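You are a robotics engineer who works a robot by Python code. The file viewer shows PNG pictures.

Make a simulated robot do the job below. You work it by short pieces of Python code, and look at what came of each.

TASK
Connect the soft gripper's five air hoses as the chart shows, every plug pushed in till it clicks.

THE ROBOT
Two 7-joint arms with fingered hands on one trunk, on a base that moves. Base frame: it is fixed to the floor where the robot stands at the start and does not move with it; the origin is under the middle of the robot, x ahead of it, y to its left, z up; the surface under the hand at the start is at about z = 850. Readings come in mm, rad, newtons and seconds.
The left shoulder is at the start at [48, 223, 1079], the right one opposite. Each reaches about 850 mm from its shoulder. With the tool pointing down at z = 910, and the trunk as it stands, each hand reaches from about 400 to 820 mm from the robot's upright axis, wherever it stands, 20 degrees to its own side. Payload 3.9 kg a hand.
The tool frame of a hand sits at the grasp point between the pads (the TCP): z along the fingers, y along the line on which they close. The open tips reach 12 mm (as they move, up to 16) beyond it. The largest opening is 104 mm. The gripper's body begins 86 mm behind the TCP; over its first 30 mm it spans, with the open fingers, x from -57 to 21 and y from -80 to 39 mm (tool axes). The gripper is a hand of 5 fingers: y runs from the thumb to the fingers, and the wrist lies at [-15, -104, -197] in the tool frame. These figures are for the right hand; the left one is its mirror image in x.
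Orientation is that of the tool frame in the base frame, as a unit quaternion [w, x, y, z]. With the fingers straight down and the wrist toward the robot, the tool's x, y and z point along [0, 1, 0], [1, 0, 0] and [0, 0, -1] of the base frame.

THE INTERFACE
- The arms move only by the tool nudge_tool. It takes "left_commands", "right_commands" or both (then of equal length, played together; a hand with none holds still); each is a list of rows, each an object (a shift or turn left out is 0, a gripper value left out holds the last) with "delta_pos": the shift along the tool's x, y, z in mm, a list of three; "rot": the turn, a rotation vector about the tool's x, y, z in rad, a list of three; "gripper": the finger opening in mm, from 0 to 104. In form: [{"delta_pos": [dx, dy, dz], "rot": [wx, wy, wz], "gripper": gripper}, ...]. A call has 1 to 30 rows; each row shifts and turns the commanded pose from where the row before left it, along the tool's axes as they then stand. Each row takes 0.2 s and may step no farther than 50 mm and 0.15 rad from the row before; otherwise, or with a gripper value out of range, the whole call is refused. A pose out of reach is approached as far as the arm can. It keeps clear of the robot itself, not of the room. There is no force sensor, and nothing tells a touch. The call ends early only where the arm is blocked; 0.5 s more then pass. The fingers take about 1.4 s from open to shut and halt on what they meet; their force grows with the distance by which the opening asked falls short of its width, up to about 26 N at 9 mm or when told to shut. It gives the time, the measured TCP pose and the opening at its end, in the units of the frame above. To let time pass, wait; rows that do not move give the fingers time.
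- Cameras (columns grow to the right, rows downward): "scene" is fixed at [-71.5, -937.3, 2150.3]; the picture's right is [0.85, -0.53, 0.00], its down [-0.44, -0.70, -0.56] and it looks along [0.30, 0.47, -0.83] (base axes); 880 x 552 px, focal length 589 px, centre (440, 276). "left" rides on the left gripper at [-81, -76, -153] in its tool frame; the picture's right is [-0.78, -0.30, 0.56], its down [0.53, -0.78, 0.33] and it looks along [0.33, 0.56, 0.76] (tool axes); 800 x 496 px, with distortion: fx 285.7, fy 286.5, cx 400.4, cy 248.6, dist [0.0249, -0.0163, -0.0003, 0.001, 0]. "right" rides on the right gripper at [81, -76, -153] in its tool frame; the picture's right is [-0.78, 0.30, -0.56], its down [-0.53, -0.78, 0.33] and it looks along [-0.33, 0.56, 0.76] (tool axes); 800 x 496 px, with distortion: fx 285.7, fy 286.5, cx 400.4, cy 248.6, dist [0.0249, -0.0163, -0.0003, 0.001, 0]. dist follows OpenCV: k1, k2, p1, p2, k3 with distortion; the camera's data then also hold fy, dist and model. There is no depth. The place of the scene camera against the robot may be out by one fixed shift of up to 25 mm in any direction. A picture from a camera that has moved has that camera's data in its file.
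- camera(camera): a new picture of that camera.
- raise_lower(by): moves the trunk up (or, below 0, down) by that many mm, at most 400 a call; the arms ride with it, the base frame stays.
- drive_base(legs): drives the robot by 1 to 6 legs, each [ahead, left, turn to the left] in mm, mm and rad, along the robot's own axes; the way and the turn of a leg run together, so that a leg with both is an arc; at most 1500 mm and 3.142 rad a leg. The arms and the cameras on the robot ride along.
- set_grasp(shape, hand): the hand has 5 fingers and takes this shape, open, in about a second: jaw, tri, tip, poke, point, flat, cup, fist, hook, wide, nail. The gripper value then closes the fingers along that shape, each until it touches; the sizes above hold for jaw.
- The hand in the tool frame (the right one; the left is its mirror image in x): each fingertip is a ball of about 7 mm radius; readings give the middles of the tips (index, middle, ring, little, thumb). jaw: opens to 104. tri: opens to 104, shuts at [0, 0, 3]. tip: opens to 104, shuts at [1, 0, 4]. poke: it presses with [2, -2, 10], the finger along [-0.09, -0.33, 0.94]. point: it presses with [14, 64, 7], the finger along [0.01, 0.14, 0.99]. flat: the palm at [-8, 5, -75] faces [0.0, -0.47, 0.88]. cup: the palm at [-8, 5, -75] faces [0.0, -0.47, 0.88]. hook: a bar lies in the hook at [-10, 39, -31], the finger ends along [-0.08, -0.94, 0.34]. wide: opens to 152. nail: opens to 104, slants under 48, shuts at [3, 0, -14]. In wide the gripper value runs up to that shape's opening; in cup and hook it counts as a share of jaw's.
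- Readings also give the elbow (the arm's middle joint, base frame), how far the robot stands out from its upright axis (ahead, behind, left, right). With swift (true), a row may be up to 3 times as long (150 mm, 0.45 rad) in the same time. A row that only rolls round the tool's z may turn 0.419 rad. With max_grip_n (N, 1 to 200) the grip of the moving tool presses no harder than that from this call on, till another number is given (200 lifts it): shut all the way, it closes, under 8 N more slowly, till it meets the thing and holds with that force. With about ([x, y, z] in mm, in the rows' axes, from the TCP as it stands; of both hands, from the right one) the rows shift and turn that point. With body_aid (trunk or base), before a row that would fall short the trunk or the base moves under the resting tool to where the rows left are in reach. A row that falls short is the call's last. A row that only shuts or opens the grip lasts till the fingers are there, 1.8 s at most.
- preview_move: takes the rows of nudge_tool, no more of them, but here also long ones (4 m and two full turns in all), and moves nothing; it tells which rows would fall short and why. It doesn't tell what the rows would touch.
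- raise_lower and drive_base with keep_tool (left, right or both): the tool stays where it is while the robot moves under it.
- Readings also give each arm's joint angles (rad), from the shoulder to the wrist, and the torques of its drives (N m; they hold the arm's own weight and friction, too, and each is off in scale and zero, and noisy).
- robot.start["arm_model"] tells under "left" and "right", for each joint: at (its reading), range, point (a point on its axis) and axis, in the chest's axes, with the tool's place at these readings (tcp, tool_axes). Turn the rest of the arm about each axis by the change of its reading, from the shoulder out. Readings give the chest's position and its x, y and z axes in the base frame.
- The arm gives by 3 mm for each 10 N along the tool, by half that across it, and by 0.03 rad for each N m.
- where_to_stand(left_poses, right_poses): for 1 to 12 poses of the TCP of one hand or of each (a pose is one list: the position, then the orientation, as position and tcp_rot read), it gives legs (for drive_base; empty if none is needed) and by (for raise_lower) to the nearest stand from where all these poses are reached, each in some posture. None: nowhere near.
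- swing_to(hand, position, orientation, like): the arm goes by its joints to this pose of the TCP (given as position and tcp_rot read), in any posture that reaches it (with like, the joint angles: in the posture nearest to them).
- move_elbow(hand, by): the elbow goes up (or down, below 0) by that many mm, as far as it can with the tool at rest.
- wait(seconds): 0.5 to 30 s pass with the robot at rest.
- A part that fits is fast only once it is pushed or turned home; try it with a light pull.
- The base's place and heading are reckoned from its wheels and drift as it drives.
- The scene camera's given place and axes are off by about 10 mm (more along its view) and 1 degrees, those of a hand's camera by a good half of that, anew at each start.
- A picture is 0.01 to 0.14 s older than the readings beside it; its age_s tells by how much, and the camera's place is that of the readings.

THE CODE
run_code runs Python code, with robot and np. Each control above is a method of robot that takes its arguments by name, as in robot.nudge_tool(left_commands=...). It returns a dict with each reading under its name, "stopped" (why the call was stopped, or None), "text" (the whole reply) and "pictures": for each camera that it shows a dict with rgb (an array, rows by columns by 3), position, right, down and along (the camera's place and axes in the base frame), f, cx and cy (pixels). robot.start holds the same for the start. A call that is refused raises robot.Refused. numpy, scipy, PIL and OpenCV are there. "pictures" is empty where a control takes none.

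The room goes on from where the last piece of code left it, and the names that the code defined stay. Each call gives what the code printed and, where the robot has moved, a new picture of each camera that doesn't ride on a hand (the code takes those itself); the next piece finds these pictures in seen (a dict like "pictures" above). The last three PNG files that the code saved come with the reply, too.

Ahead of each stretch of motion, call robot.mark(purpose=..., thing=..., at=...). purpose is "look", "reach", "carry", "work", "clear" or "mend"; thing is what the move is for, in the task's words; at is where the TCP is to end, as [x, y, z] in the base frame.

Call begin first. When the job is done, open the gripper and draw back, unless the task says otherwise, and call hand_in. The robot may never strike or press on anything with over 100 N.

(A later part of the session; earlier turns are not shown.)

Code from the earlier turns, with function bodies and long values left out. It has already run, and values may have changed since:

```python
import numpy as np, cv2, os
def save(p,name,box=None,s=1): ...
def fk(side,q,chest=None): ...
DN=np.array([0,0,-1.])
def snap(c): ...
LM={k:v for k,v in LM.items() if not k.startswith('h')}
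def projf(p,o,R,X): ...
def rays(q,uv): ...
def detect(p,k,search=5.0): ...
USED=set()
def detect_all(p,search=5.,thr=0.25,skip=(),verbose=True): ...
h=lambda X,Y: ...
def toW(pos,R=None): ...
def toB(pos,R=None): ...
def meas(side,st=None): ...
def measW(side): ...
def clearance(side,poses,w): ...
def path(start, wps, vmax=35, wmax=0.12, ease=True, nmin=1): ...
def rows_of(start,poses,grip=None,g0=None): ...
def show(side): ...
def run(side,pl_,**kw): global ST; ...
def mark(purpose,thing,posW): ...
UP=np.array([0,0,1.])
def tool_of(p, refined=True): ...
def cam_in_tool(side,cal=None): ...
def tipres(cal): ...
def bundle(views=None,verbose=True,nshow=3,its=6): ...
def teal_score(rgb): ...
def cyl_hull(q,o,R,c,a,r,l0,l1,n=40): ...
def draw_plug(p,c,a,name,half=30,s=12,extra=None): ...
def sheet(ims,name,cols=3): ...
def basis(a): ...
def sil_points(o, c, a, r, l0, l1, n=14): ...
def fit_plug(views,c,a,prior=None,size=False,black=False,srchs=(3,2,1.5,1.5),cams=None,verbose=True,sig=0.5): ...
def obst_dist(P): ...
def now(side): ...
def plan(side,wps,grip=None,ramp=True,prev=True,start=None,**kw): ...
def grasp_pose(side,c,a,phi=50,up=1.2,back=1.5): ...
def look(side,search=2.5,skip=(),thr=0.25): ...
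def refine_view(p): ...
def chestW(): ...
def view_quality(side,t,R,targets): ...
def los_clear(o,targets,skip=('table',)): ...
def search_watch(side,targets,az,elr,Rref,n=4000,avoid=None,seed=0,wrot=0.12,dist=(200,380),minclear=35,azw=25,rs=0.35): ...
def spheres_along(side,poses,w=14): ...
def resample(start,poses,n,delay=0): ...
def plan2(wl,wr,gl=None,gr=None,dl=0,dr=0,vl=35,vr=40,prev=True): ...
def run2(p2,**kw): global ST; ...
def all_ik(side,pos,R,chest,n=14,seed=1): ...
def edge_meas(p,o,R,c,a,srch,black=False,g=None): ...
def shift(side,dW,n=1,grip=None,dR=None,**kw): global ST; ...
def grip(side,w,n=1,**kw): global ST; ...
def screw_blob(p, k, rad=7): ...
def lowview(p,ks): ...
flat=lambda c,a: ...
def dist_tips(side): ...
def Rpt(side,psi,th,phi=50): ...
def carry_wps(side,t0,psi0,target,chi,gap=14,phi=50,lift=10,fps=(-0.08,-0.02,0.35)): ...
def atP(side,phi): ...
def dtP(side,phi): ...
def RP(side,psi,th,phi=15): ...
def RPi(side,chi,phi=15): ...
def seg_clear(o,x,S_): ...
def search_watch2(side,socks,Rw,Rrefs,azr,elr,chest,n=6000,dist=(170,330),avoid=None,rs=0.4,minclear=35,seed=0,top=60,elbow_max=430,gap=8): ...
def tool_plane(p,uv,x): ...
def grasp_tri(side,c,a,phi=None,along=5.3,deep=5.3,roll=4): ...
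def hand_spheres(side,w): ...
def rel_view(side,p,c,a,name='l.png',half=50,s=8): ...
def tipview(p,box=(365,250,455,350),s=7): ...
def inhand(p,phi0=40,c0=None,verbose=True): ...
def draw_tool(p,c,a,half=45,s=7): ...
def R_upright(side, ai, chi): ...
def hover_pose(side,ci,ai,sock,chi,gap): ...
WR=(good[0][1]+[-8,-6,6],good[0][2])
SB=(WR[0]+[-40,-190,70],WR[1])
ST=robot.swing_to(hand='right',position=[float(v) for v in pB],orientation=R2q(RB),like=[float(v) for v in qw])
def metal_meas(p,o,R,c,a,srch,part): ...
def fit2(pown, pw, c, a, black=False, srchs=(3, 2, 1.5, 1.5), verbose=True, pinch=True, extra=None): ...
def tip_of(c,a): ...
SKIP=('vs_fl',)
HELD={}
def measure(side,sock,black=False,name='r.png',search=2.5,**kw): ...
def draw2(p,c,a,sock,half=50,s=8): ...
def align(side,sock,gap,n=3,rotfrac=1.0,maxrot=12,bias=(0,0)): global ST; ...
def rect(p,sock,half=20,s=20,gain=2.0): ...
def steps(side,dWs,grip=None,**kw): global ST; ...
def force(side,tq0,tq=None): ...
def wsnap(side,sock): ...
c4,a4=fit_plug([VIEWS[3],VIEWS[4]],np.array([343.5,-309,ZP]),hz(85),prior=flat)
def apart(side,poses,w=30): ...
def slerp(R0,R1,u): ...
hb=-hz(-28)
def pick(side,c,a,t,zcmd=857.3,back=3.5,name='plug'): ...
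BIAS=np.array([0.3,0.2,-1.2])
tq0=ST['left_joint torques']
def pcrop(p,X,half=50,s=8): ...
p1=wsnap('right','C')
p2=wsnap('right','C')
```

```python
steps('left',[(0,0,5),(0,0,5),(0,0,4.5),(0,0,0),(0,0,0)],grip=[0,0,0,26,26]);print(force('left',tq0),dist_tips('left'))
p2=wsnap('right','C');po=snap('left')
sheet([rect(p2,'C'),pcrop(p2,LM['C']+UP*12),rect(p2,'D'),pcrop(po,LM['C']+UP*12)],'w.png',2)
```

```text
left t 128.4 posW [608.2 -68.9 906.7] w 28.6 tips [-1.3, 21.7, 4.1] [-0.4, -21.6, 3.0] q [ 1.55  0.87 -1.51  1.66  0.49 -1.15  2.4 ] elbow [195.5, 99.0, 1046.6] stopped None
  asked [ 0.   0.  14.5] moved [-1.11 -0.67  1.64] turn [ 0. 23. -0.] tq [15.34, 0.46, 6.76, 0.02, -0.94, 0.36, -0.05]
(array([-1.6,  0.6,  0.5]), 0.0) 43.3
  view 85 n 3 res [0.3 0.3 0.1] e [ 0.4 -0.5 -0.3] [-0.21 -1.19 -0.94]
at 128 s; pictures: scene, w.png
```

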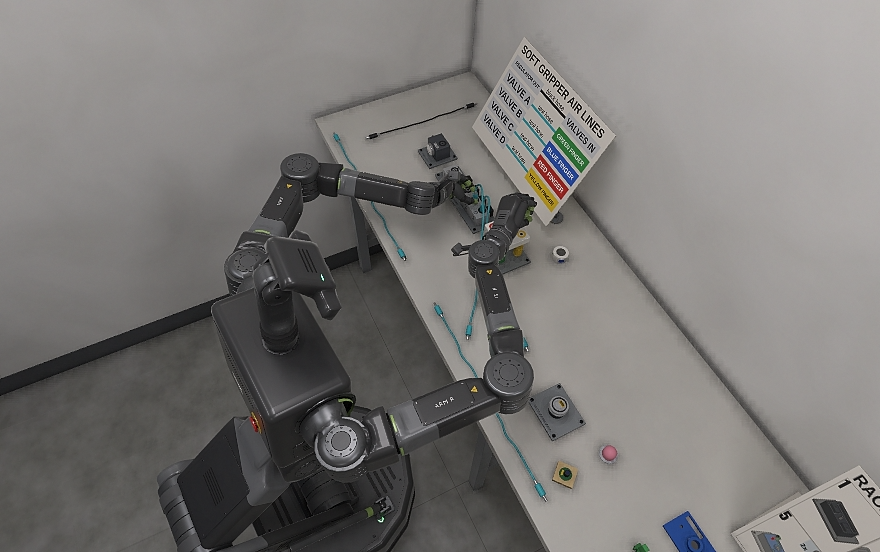

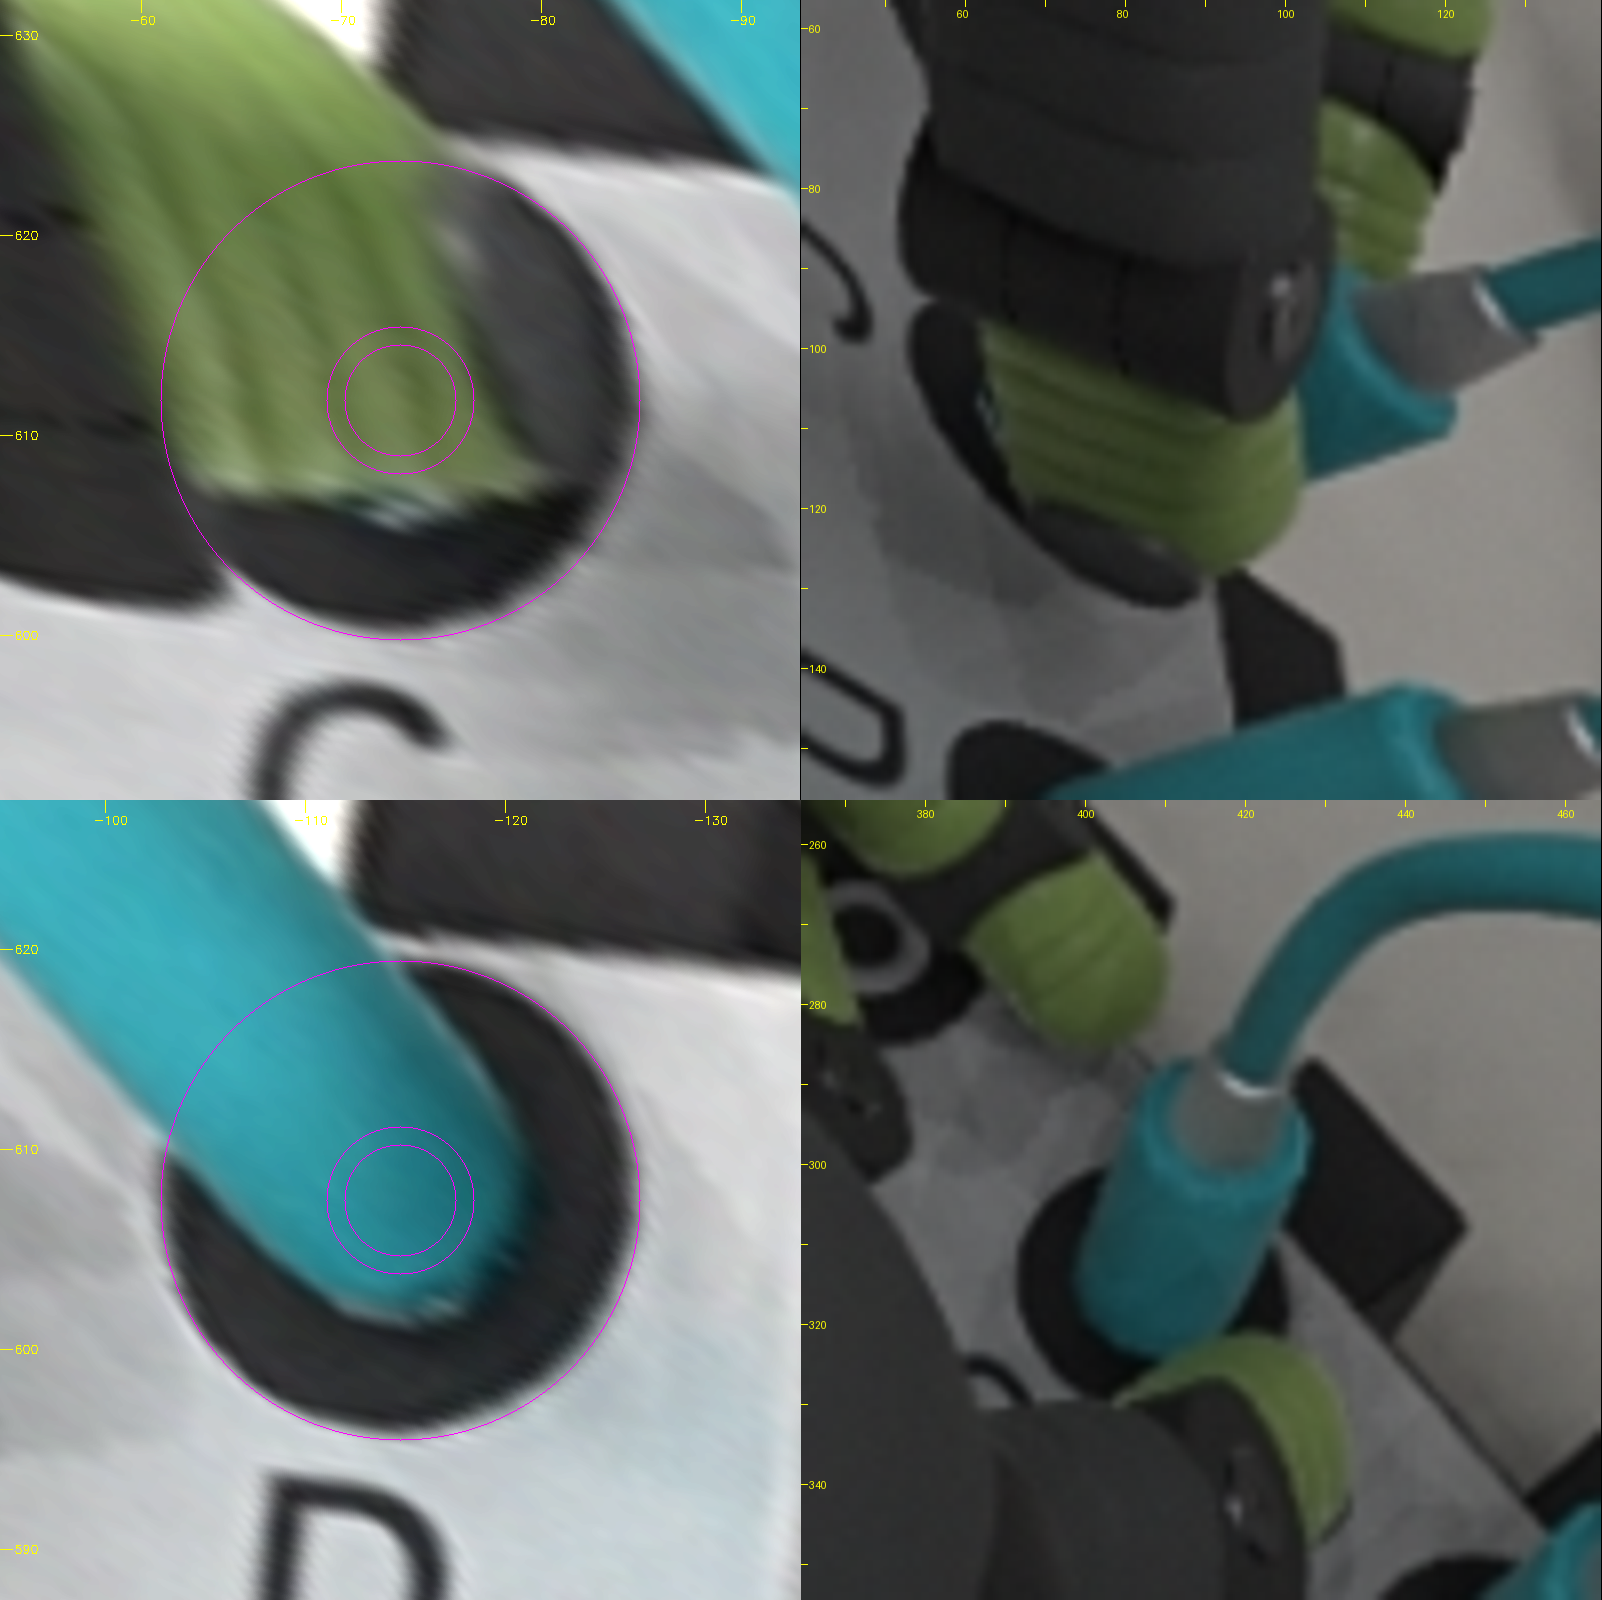

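```python
detect_all(po,2.5,skip=SKIP+('C',));refine_view(po)
def seated(p,sock,black=False,verbose=True):
    P=LM[sock]
    def pr(c,a):
        x=c+a*((P[2]-c[2])/a[2]);return [(x[0]-P[0])/0.05,(x[1]-P[1])/0.05,a[0]/0.03,a[1]/0.03]
    c,a=fit_plug(p if isinstance(p,list) else [p],P+UP*12.4,DN,prior=pr,black=black,srchs=(2.5,2,1.5),verbose=False)
    print(sock,'gap',round(c[2]-P[2]-12.1,2),'axis',a.round(3));return c,a
cC,aC=seated(p2,'C');cD,aD=seated(p2,'D');cC2,aC2=seated(po,'C');seated([po,p2],'C')
sheet([draw2(p2,LM['C']+UP*12.4,DN,LM['C']+UP*12),draw2(p2,LM['D']+UP*12.4,DN,LM['D']+UP*12),draw2(po,LM['C']+UP*12.4,DN,LM['C']+UP*12),draw2(po,LM['D']+UP*12.4,DN,LM['D']+UP*12)],'w.png',2)
```

```text
86 left OUT:0.09(-2.3,0.5) vs_nr:0.05(-2.2,0.5) rs_nl:0.34(-2.1,0.8) rs_nr:0.33(-2.3,0.4) rs_fr:0.32(-2.1,0.9) vs_fr:0.11(-2.3,0.7)
  view 86 n 6 res [0.2 0.3 0.4 0.4 0.7 0.2] e [ 0.4  1.6 -0.5] [ 1.53 -0.66  0.85]
C gap 1.21 axis [ 0.012 -0.011 -1.   ]
D gap 0.63 axis [-0.035  0.022 -0.999]
C gap 0.66 axis [-0.055 -0.02  -0.998]
C gap 1.2 axis [ 0.009 -0.014 -1.   ]
at 128 s; pictures: w.png
```

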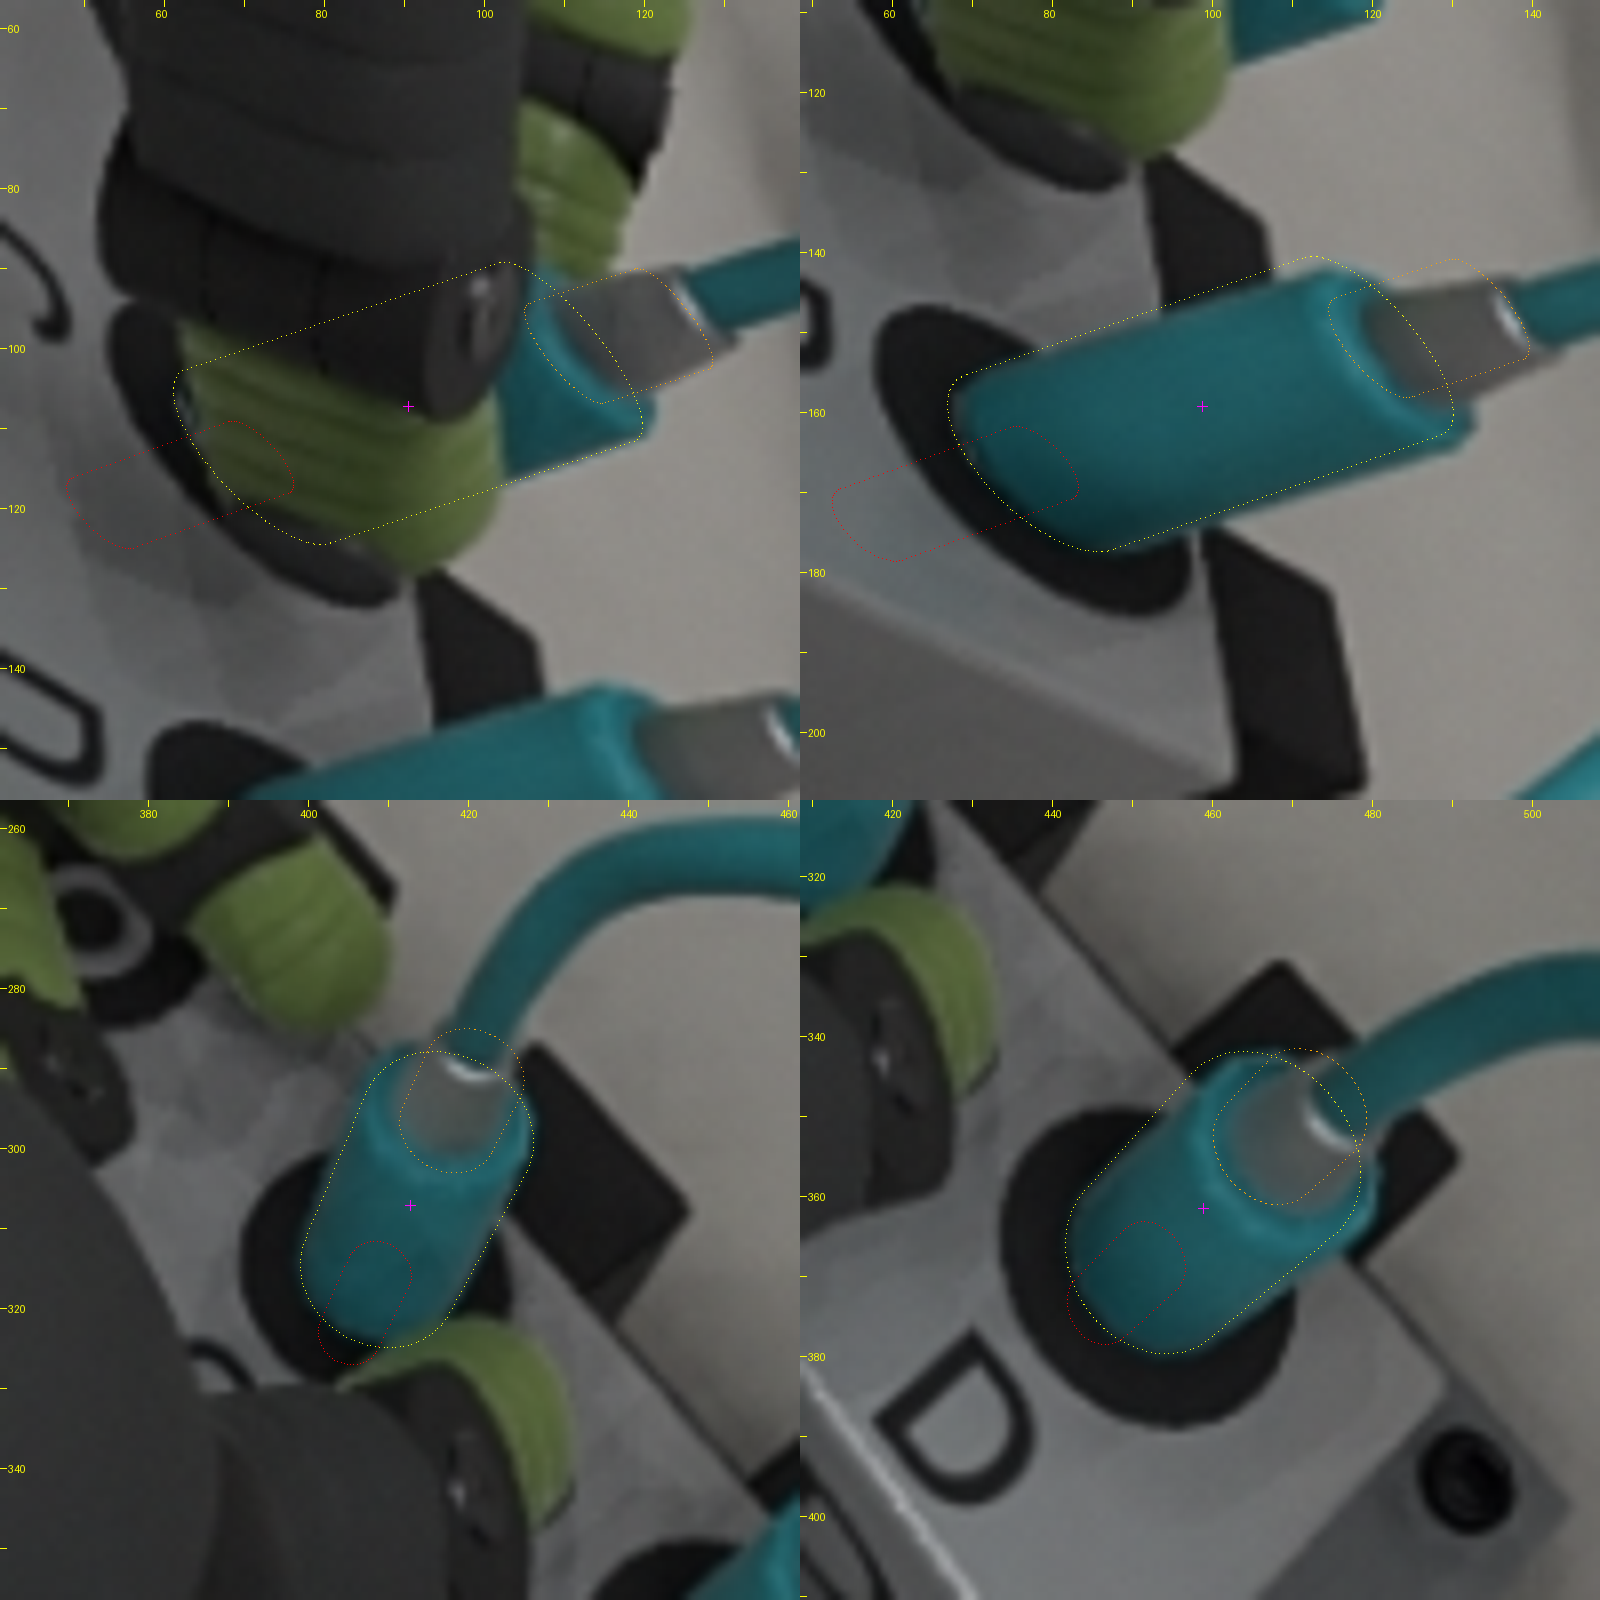

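```python
USED.add('C')
t,R=now('left');pg,Rg=grasp_pose('left',c4,a4,up=0,back=3.5);print(pg)
wl=[(t+hb*22+UP*8,R),(t+hb*70+UP*45,slerp(R,Rg,0.15)),(np.array([440,-80,975]),slerp(R,Rg,0.5)),(np.array([370,-230,955]),slerp(R,Rg,0.85)),(pg+np.array([2,5,50]),Rg),(pg+UP*13,Rg)]
print(SB[0],WR[0])
p2_=plan2(wl,[SB],gl=30,gr=28,dl=0,dr=0)
def arm_pts(side,q):
    tcp,Rt,pts,axs=fk(side,q,chestW());return pts,tcp
print(arm_pts('right',ST['right_joint angles']))
```

```text
[ 343.523 -315.242  858.67 ]
[ 590.143 -458.006 1104.507] [ 630.143 -268.006 1034.507]
21 rows; L {'table': (12.4, 20, 1), 'valves': (11.5, 0, 1), 'ring': (24.9, 0, 17)} R {} hands apart 61
every row is in reach
(array([[ -28.513, -506.168, 1079.854],
       [ -28.009, -575.667, 1079.963],
       [  67.764, -597.294, 1083.413],
       [ 295.824, -628.274, 1090.156],
       [ 350.608, -546.15 , 1085.763],
       [ 427.751, -355.872, 1074.405],
       [ 477.125, -331.625, 1073.445]]), array([ 627.795, -264.732, 1032.778]))
at 128 s; pictures: scene
```

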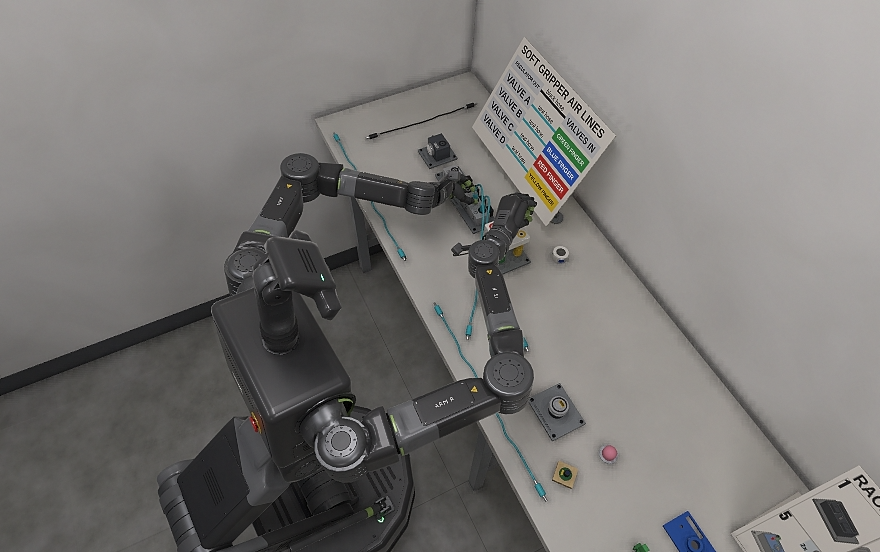

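```python
def plan2(wl,wr,gl=None,gr=None,dl=0,dr=0,vl=35,vr=40,prev=True,wml=0.12,wmr=0.12,ramp=True):
    # each hand at its own pace, after its own delay; the earlier one then holds still
    sl,sr=now('left'),now('right');pl_=[sl]*dl+path(sl,wl,vmax=vl,wmax=wml);pr_=[sr]*dr+path(sr,wr,vmax=vr,wmax=wmr);n=max(len(pl_),len(pr_))
    pl_+=[pl_[-1]]*(n-len(pl_));pr_+=[pr_[-1]]*(n-len(pr_))
    rl=rows_of(sl,pl_,gl,min(104,ST['left_gripper_width']) if ramp and gl else None);rr=rows_of(sr,pr_,gr,min(104,ST['right_gripper_width']) if ramp and gr else None)
    if prev:
        dm=[]
        for a_,b_ in zip(pl_,pr_):
            A,ra=spheres_along('left',[a_],30);B,rb=spheres_along('right',[b_],40);dm.append((np.linalg.norm(A[:,None]-B[None],axis=2)-ra[:,None]-rb[None]).min())
        print(n,'rows; L',clearance('left',pl_,gl or 14),'R',clearance('right',pr_,gr or 14),'hands apart',round(min(dm)),'at',int(np.argmin(dm)))
        if n<=30: print('\n'.join(l for l in robot.preview_move(left_commands=rl,right_commands=rr)['text'].split('\n') if 'fingertips at' not in l))
    return rl,rr,pl_,pr_
p2_=plan2(wl,[SB],gl=30,gr=28,dr=3,vr=28,ramp=False)
mark('reach','third teal hose plug',pg+UP*13)
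run2(p2_)
p=look('left');refine_view(p);save(p,'o.png',s=2)
c,a=fit_plug([p],c4,a4,prior=flat,srchs=(4,3,2,1.5))
draw_plug(p,c,a,'l.png',half=45,s=10)
t,R=tool_of(p);print(t,(c-t)@R)
```

```text
21 rows; L {'table': (12.4, 20, 1), 'valves': (11.5, 0, 1), 'ring': (24.9, 0, 17)} R {} hands apart 73 at 17
every row is in reach
left t 133.6 posW [ 343.8 -318.   870.5] w 31.0 tips [0.5, 21.5, 3.0] [0.0, -22.9, 2.9] q [ 1.92 -0.1  -1.97  1.84  1.13 -2.01  1.47] elbow [287.1, -190.7, 1141.2] stopped None
  err [ 2.7 -2.2 -1.8] [ 3. -1. -3.]
right t 133.6 posW [ 588.3 -457.7 1105.4] w 27.0 tips [-0.4, 20.9, 4.2] [0.1, -22.0, 3.3] q [ 1.94  0.79 -1.67  1.8   0.24 -0.56  0.93] elbow [212.3, -799.9, 1137.3] stopped None
  err [0.4 0.3 1.6] [ 1. -4.  0.]
87 left gs_nr:0.26(2.3,-2.5)
  view 87 n 1 res [0.9] e [-3.4  0.6 -0.2] [0.28 1.73 0.37]
plug [ 343.37 -305.16  855.53] [ 0.133  0.991 -0.005] az 82.3 n [38] rms 1.05 sd [1.11 2.23 0.61 0.52 0.16] 
[ 344.578 -315.723  869.909] [-4.399 -2.27  17.181]
at 134 s; pictures: scene, o.png, l.png
```

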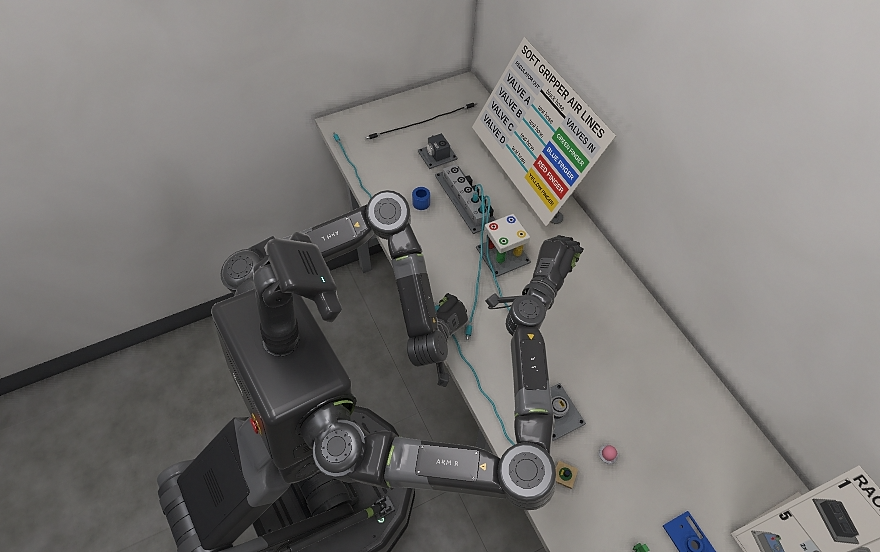

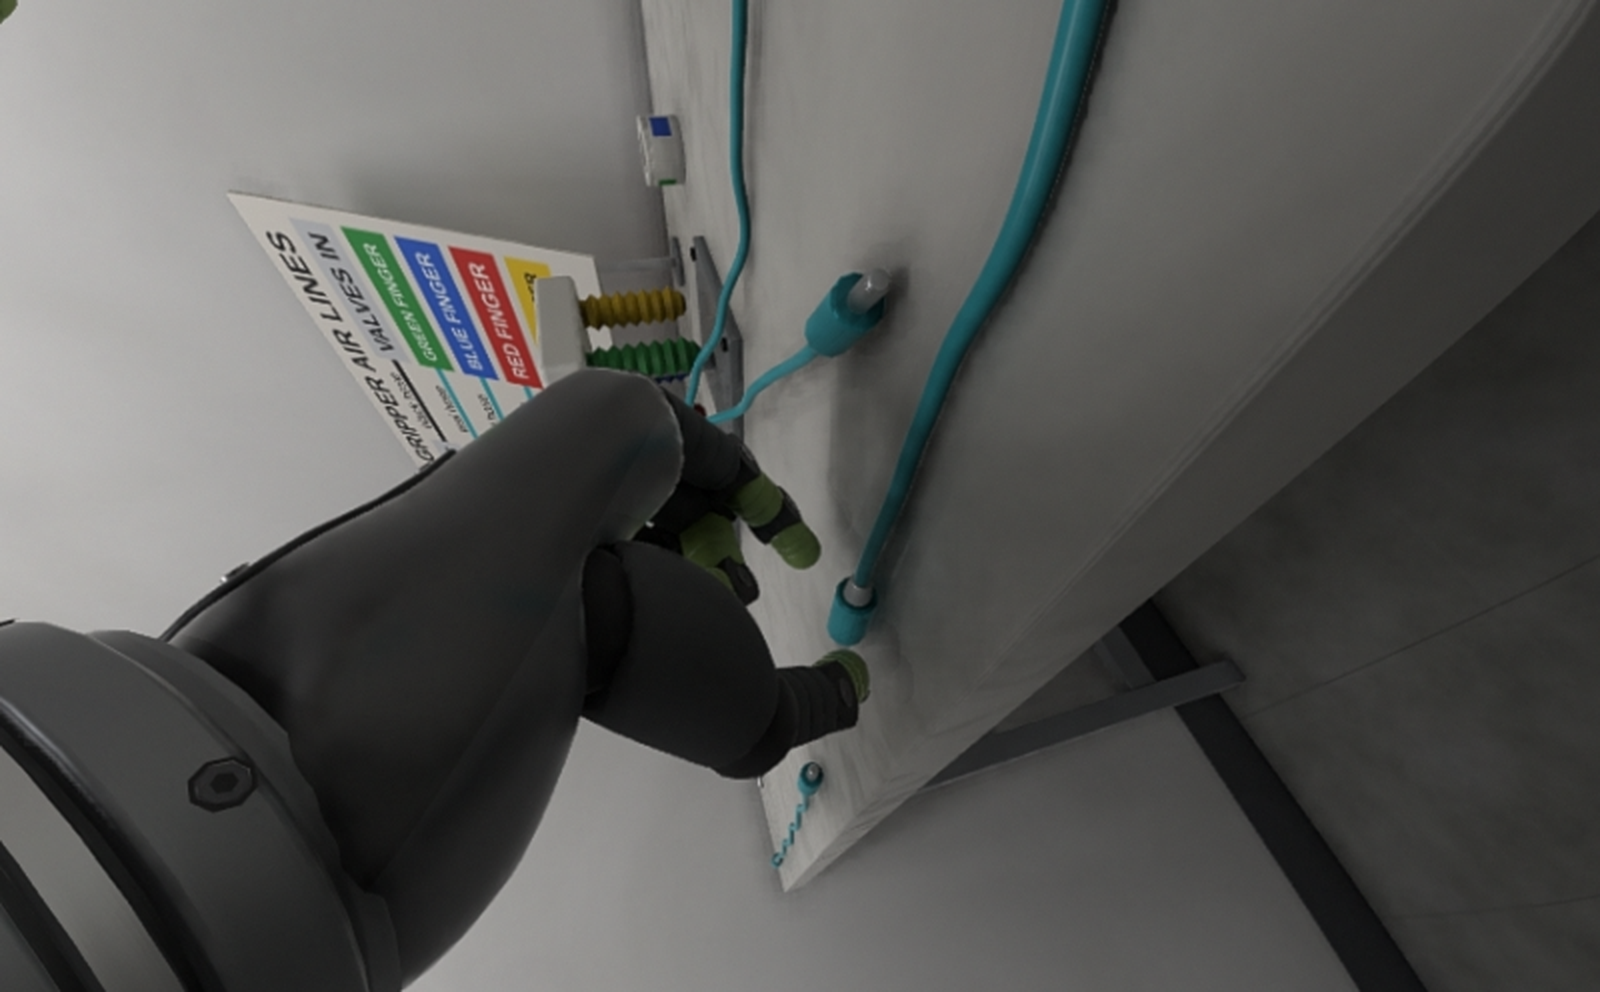

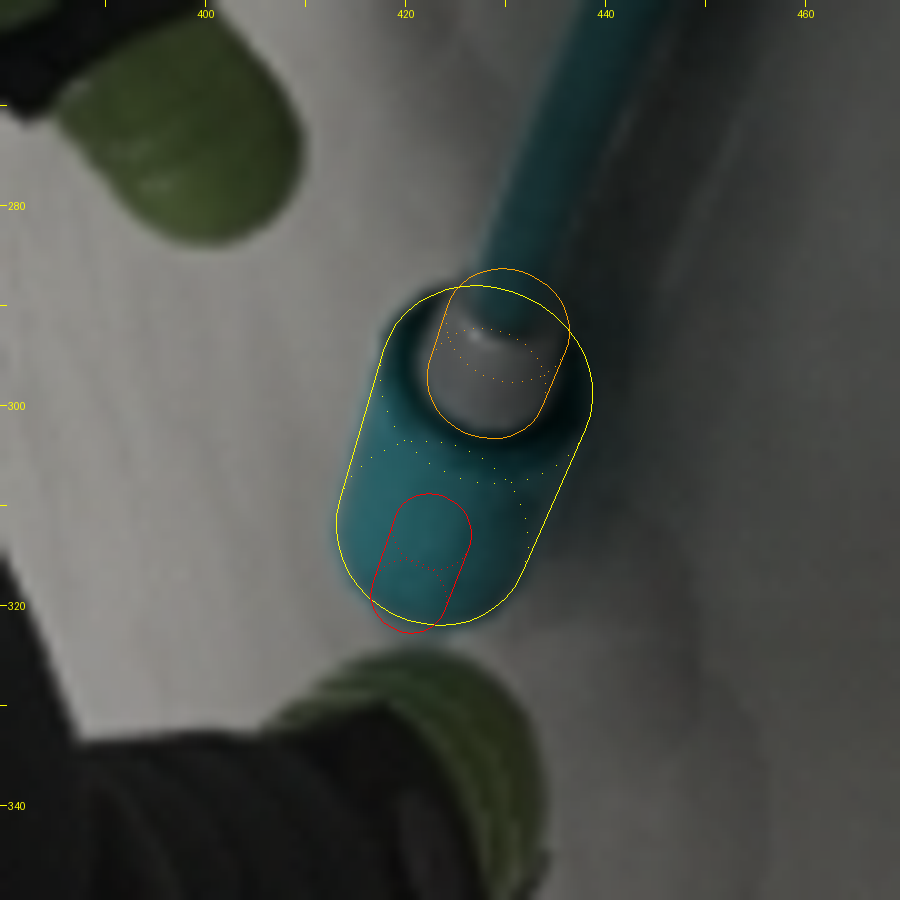

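```python
def pickd(side,d,name='plug'):
    t,R=now(side);d=np.array(d,float);mark('reach',name,t+d)
    steps(side,[d*[0.7,0.7,0.4],d*[0.3,0.3,0.35],d*[0,0,0.25]])
    grip(side,0,n=6,max_grip_n=5);print('D',dist_tips(side));return dist_tips(side)
D=pickd('left',(-2.0,3.7,-13.2),'third teal hose plug')
p=snap('left');ci,ai=inhand(p,50);t,R=tool_of(p);im1=draw_plug(p,t+R@ci,R@ai,None,half=40,s=10);print(t)
if D>22:
    mark('carry','third teal hose plug to valve B',LM['B']+UP*42)
    steps('left',[(0,0,5),(0,0,7),(0,0,8),(0,0,10)]);print('D',dist_tips('left'))
p=snap('left');ci,ai=inhand(p,50);t,R=tool_of(p);im2=draw_plug(p,t+R@ci,R@ai,None,half=40,s=10);print(t)
sheet([im1,im2],'l.png')
```

```text
left t 134.5 posW [ 343.5 -314.7  859.6] w 31.0 tips [0.5, 21.5, 3.0] [1.2, -22.3, 3.1] q [ 1.89 -0.1  -1.99  1.85  1.11 -2.    1.49] elbow [291.5, -190.6, 1133.6] stopped None
  asked [ -2.    3.7 -13.2] moved [ -2.5    0.4  -11.13] turn [ 3. -3.  3.] tq [11.88, 0.42, 3.86, -1.42, -0.39, 0.29, 0.12]
left t 136.3 posW [ 344.3 -315.2  861.1] w 5.9 tips [0.3, 12.1, 5.1] [-0.2, -12.5, 2.5] q [ 1.89 -0.11 -1.99  1.85  1.11 -2.    1.49] elbow [290.2, -188.3, 1135.6] stopped None
D 24.7
in hand c [ 3.5 -0.2 10.4] a [ 0.643 -0.002  0.765] phi 49.9 along 7.3 out 1.6
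[ 345.735 -315.106  860.996]
left t 138.2 posW [ 344.8 -313.5  888.4] w 2.7 tips [0.3, 12.1, 5.1] [-0.7, -13.0, 3.7] q [ 1.96 -0.08 -1.94  1.87  1.16 -2.01  1.46] elbow [285.6, -181.1, 1155.2] stopped None
  asked [ 0  0 30] moved [-1.57  1.25 25.54] turn [-3. 10.  1.] tq [13.71, 1.96, 4.77, -1.46, -0.65, -0.56, 0.07]
D 25.2
in hand c [ 5.2  1.  14.7] a [0.605 0.104 0.789] phi 52.5 along 11.6 out 1.9
[ 344.114 -313.927  886.553]
at 139 s; pictures: scene, l.png
```

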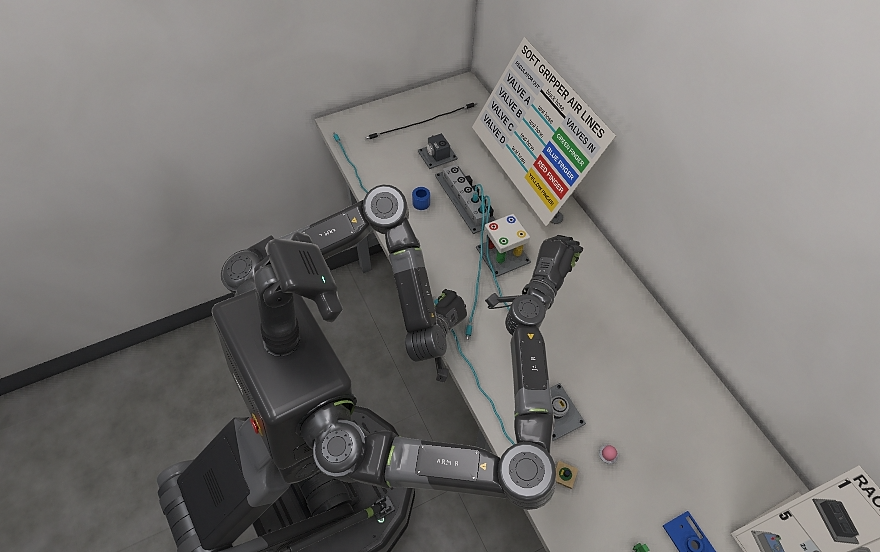

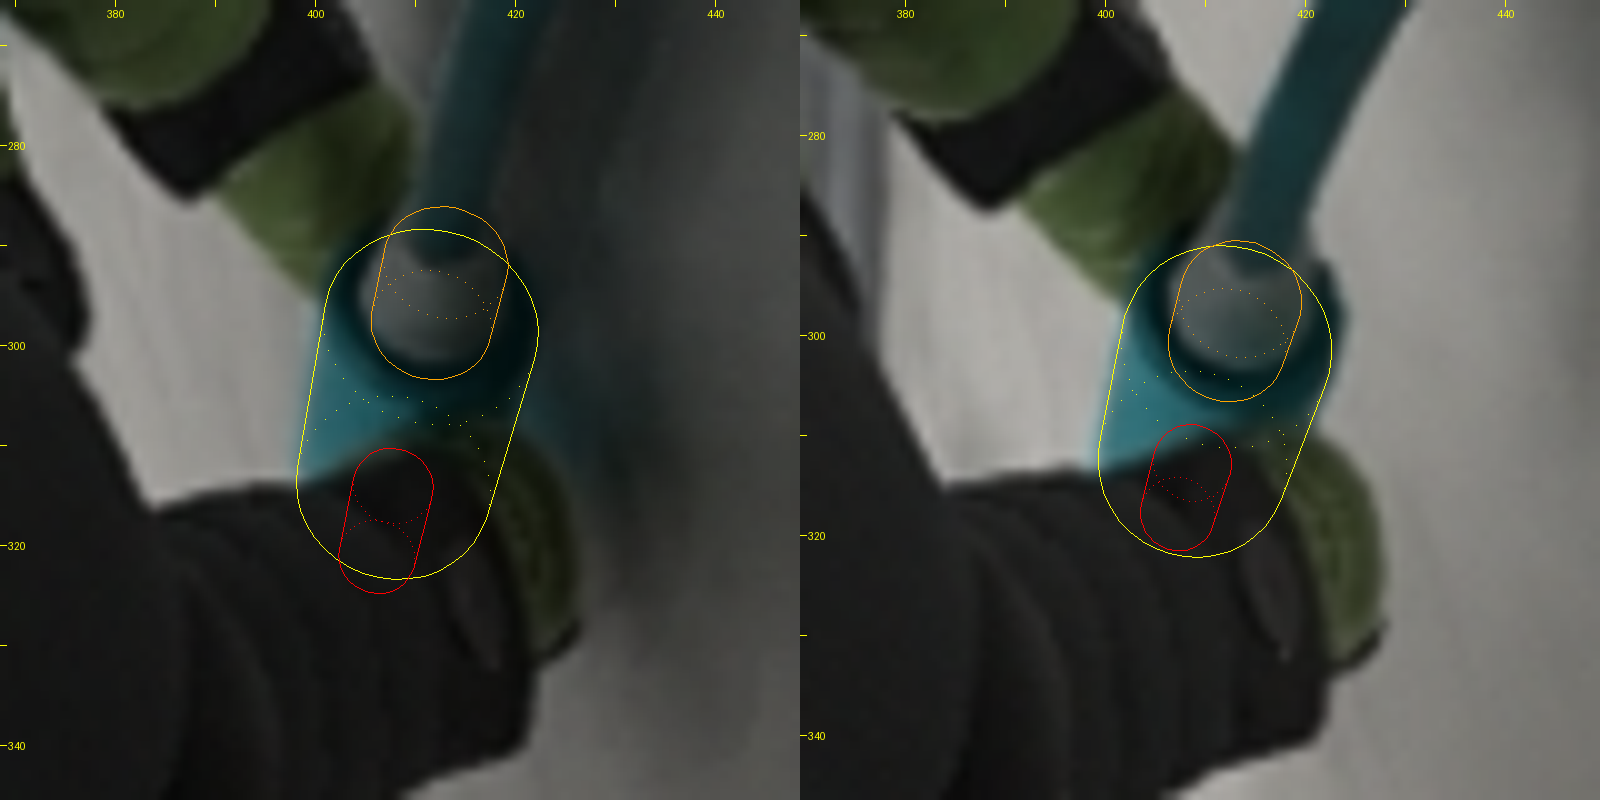

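```python
w1=[(np.array([352,-200,908.]),Rpt('left',92,3)),(np.array([388,-70,925.]),Rpt('left',112,10)),(np.array([440,-22,952.]),Rpt('left',135,35))]
w2=[(np.array([505,-12,968.]),Rpt('left',148,62)),(np.array([580,-22,958.]),Rpt('left',152,96))]
WR2=(np.array([629,-264,1033.]),WR[1])
pA=plan('left',w1,vmax=26,wmax=0.1)
print(apart('left',pA[1],14))
```

```text
left 18 rows; clearance {'table': (29.6, 0, 1)}
every row is in reach
83
at 139 s; pictures: scene
```

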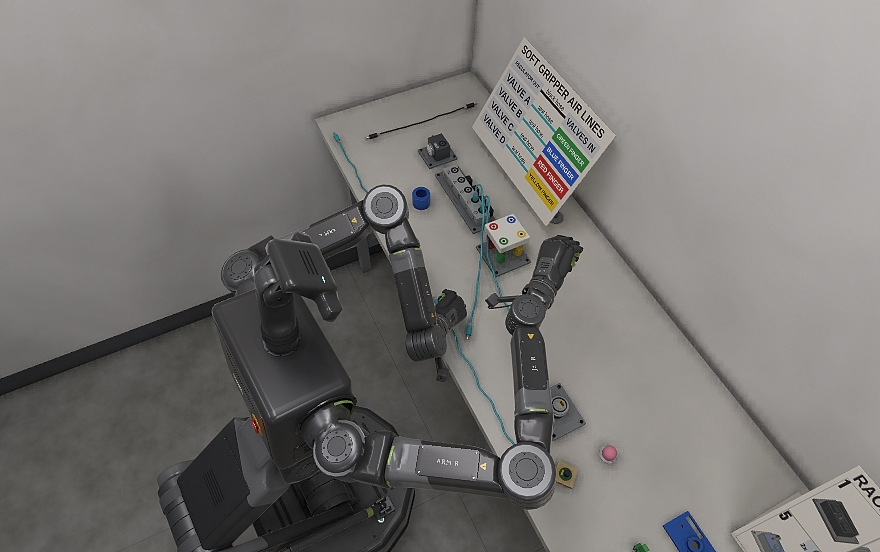

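```python
run('left',pA);D=dist_tips('left');print('D',D)
assert D>20
p2_=plan2(w2,[WR2],vl=20,wml=0.1,vr=22,dr=2)
run2(p2_,max_grip_n=10);print('D',dist_tips('left'))
p=snap('left');ci,ai=inhand(p,40);t,R=tool_of(p);draw_plug(p,t+R@ci,R@ai,'l.png',half=45,s=10);print(t,R@ai)
pw=look('right',search=4);refine_view(pw);save(pw,'w.png',s=2)
```

```text
left t 143.1 posW [438.4 -20.3 954. ] w 2.7 tips [-0.5, 11.0, 4.3] [-0.7, -13.0, 3.7] q [ 2.27  0.78 -2.13  1.78  1.3  -1.65  1.58] elbow [180.7, 84.8, 1203.0] stopped None
  err [-1.6  1.7  2. ] [ 3. -2. -2.]
D 24.0
14 rows; L {} R {} hands apart 146 at 13
every row is in reach
left t 147.6 posW [579.4 -21.4 959.2] w 3.6 tips [-0.8, 11.6, 5.0] [-1.1, -11.7, 3.1] q [ 2.06  0.99 -2.02  1.75  0.75 -1.02  2.45] elbow [152.9, 128.4, 1136.1] stopped None
  err [-0.3  1.4  0.1] [-1.  4. -4.]
right t 147.6 posW [ 627.3 -265.7 1032.9] w 27.0 tips [-0.4, 20.9, 4.2] [0.1, -22.0, 3.3] q [ 1.74  0.24 -1.63  1.42  0.01 -0.73  1.06] elbow [295.0, -640.8, 1086.9] stopped None
  err [ 0.6 -1.8  0.3] [-1.  0. -0.]
D 23.4
in hand c [ 3.3 -0.   9.5] a [0.838 0.017 0.545] phi 33.0 along 6.5 out 2.3
[578.173 -20.241 956.259] [-0.163  0.103 -0.981]
91 right A:0.08(3.1,-0.6) B:0.06(3.2,-0.5) red:0.05(3.2,-0.6) blue:0.09(3.6,-0.7) yellow:0.07(3.6,-1.2) green:0.06(3.2,-1.1)
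  view 91 n 6 res [0.3 0.3 0.1 0.6 0.3 0.4] e [ 1.6 -1.   1.1] [-0.52 -0.87 -2.04]
at 148 s; pictures: scene, l.png, w.png
```

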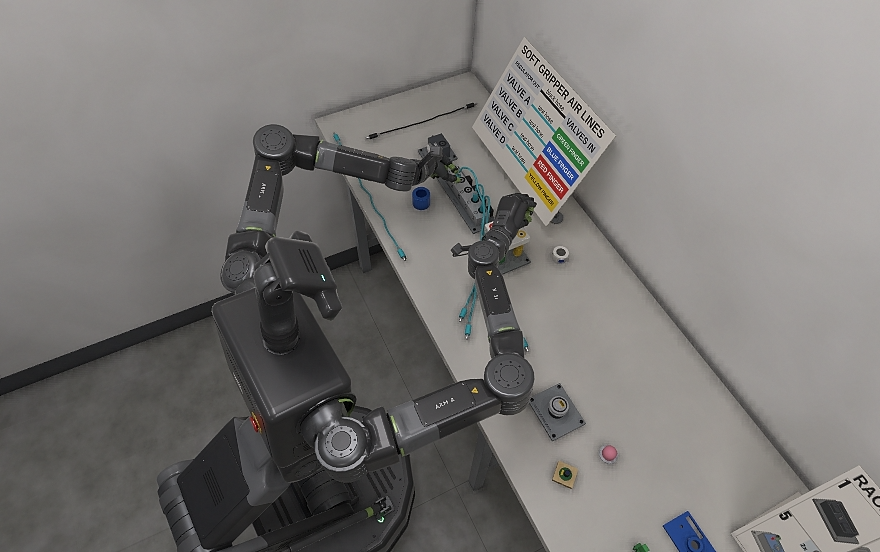

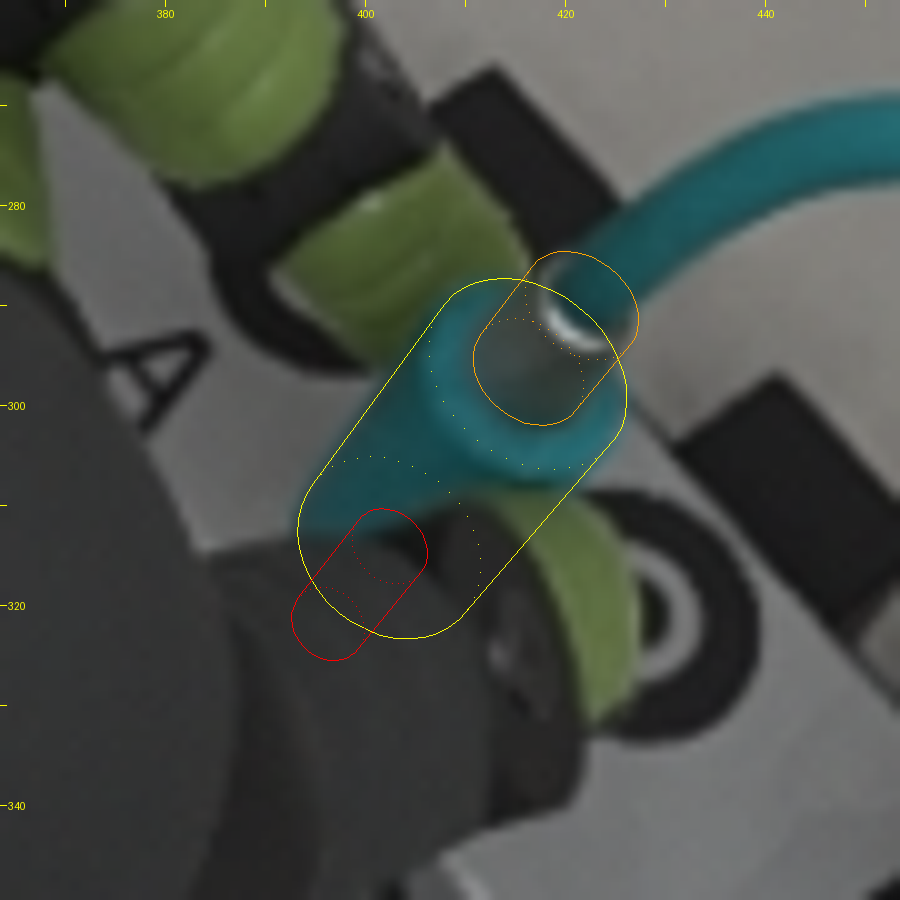

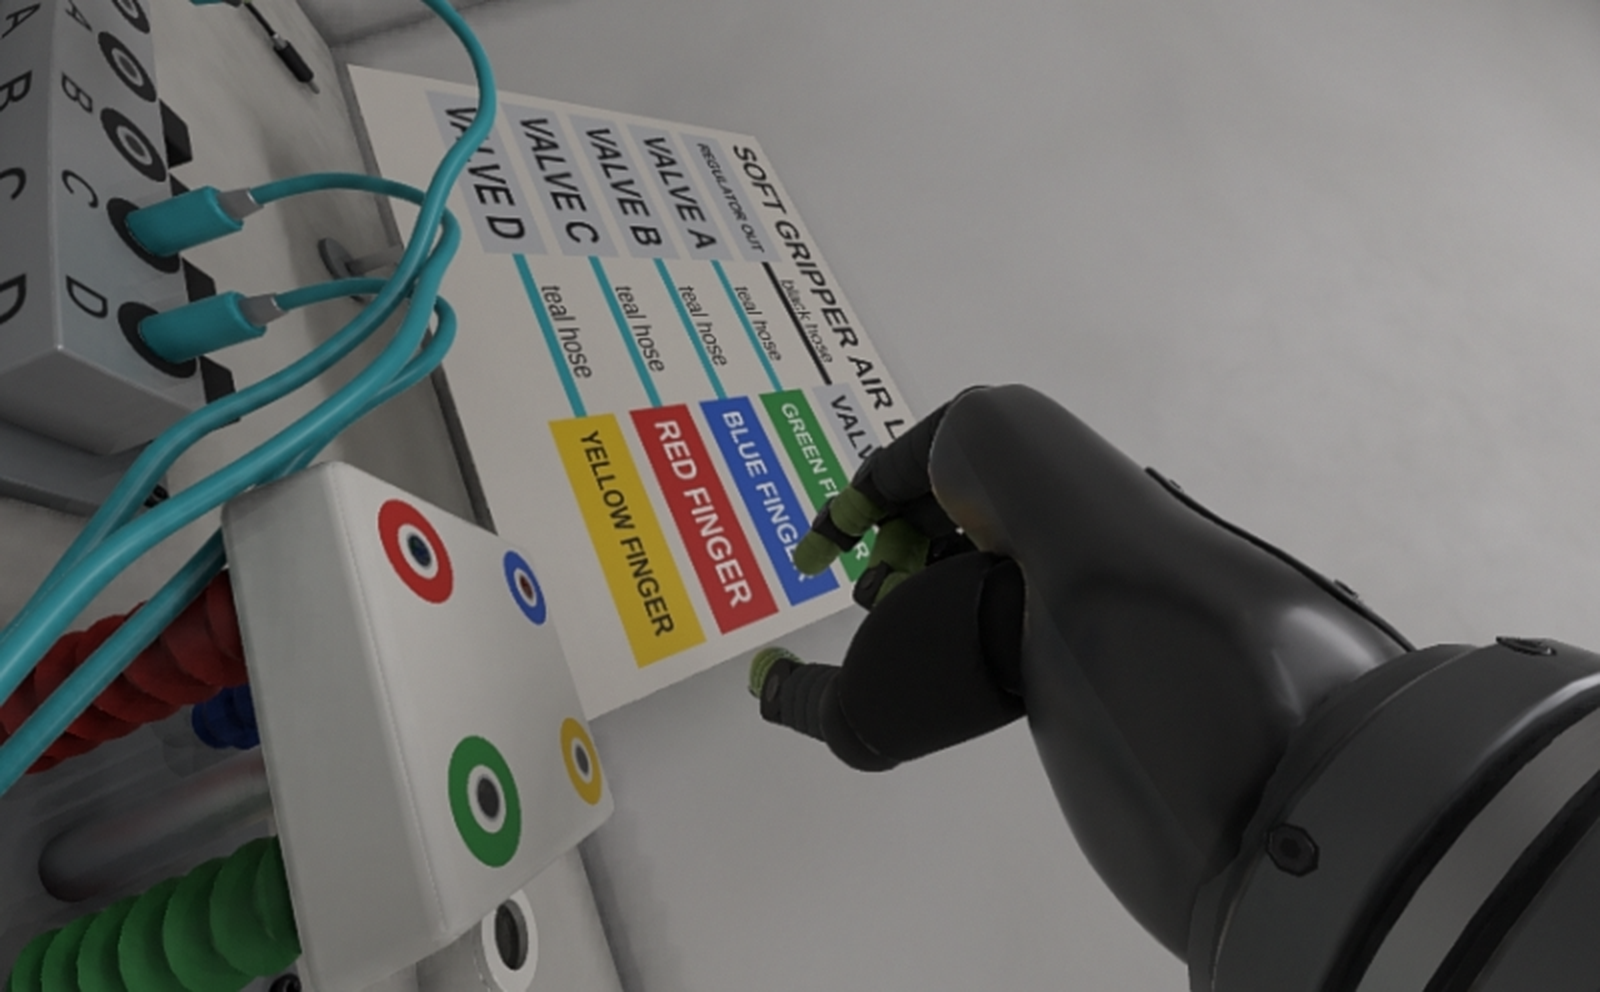

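```python
HELD['c'],HELD['a']=ci+np.array([-1.2,-1.8,-2.5]),ai
for chi in(-40,-28,-20,-10,0):
    ph,Rh=hover_pose('left',HELD['c'],HELD['a'],'B',chi,-16);print(chi,ph.round(0),clearance('left',[(ph,Rh)],14))
```

```text
-40 [614. -27. 903.] {'table': (31.3, 0, 13), 'valves': (-1.1, 0, 11), 'ring': (15.1, 0, 18)}
-28 [613. -27. 903.] {'table': (31.3, 0, 13), 'valves': (0.5, 0, 11), 'ring': (10.7, 0, 18)}
-20 [612. -28. 903.] {'table': (31.3, 0, 13), 'valves': (4.5, 0, 1), 'ring': (7.6, 0, 17)}
-10 [612. -28. 903.] {'table': (31.3, 0, 13), 'valves': (4.5, 0, 1), 'ring': (4.6, 0, 17)}
0 [611. -29. 903.] {'table': (31.3, 0, 13), 'valves': (4.5, 0, 1), 'ring': (8.6, 0, 17)}
at 148 s; pictures: none, as the robot has not moved
```

```python
ph,Rh=hover_pose('left',HELD['c'],HELD['a'],'B',-25,8)
t,R=now('left')
pl=plan('left',[((t+ph)/2+np.array([5,0,9]),slerp(R,Rh,0.6)),(ph,Rh)],vmax=16,wmax=0.08)
run('left',pl)
c,a=measure('left','B',near=True)
print('with bias',(tip_of(c,a)+BIAS-LM['B']).round(2));tq0=ST['left_joint torques']
rect(HELD['views'][1],'B').save('w.png')
```

```text
left 5 rows; clearance {'valves': (23.8, 4, 11), 'ring': (28.4, 4, 17)}
every row is in reach
left t 149.8 posW [615.2 -29.6 930.1] w 3.5 tips [-0.8, 11.6, 5.0] [-0.2, -12.1, 2.7] q [ 1.87  0.93 -1.96  1.67  0.45 -0.95  2.79] elbow [179.1, 116.1, 1106.1] stopped None
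  err [ 2.7 -2.3  2.8] [-1. -1.  7.]
  view 92 n 2 res [0.4 0.8] e [0.5 0.7 0.6] [ 0.83 -0.28 -0.12]
  view 93 n 5 res [0.3 0.2 0.6 0.3 0.5] e [ 1.7 -1.   1.1] [-0.56 -0.88 -1.98]
fit n [19, 20, 19, 12] rms 1.0 axis [ 0.013 -0.047 -0.999] in tool [ 2.1 -0.8  7.6] phi 34.5 ay -0.02
tip-sock [ 3.76 -1.55  8.4 ] tilt 2.8 D 23.8
with bias [ 4.06 -1.35  7.2 ]
at 150 s; pictures: scene, r.png, w.png
```

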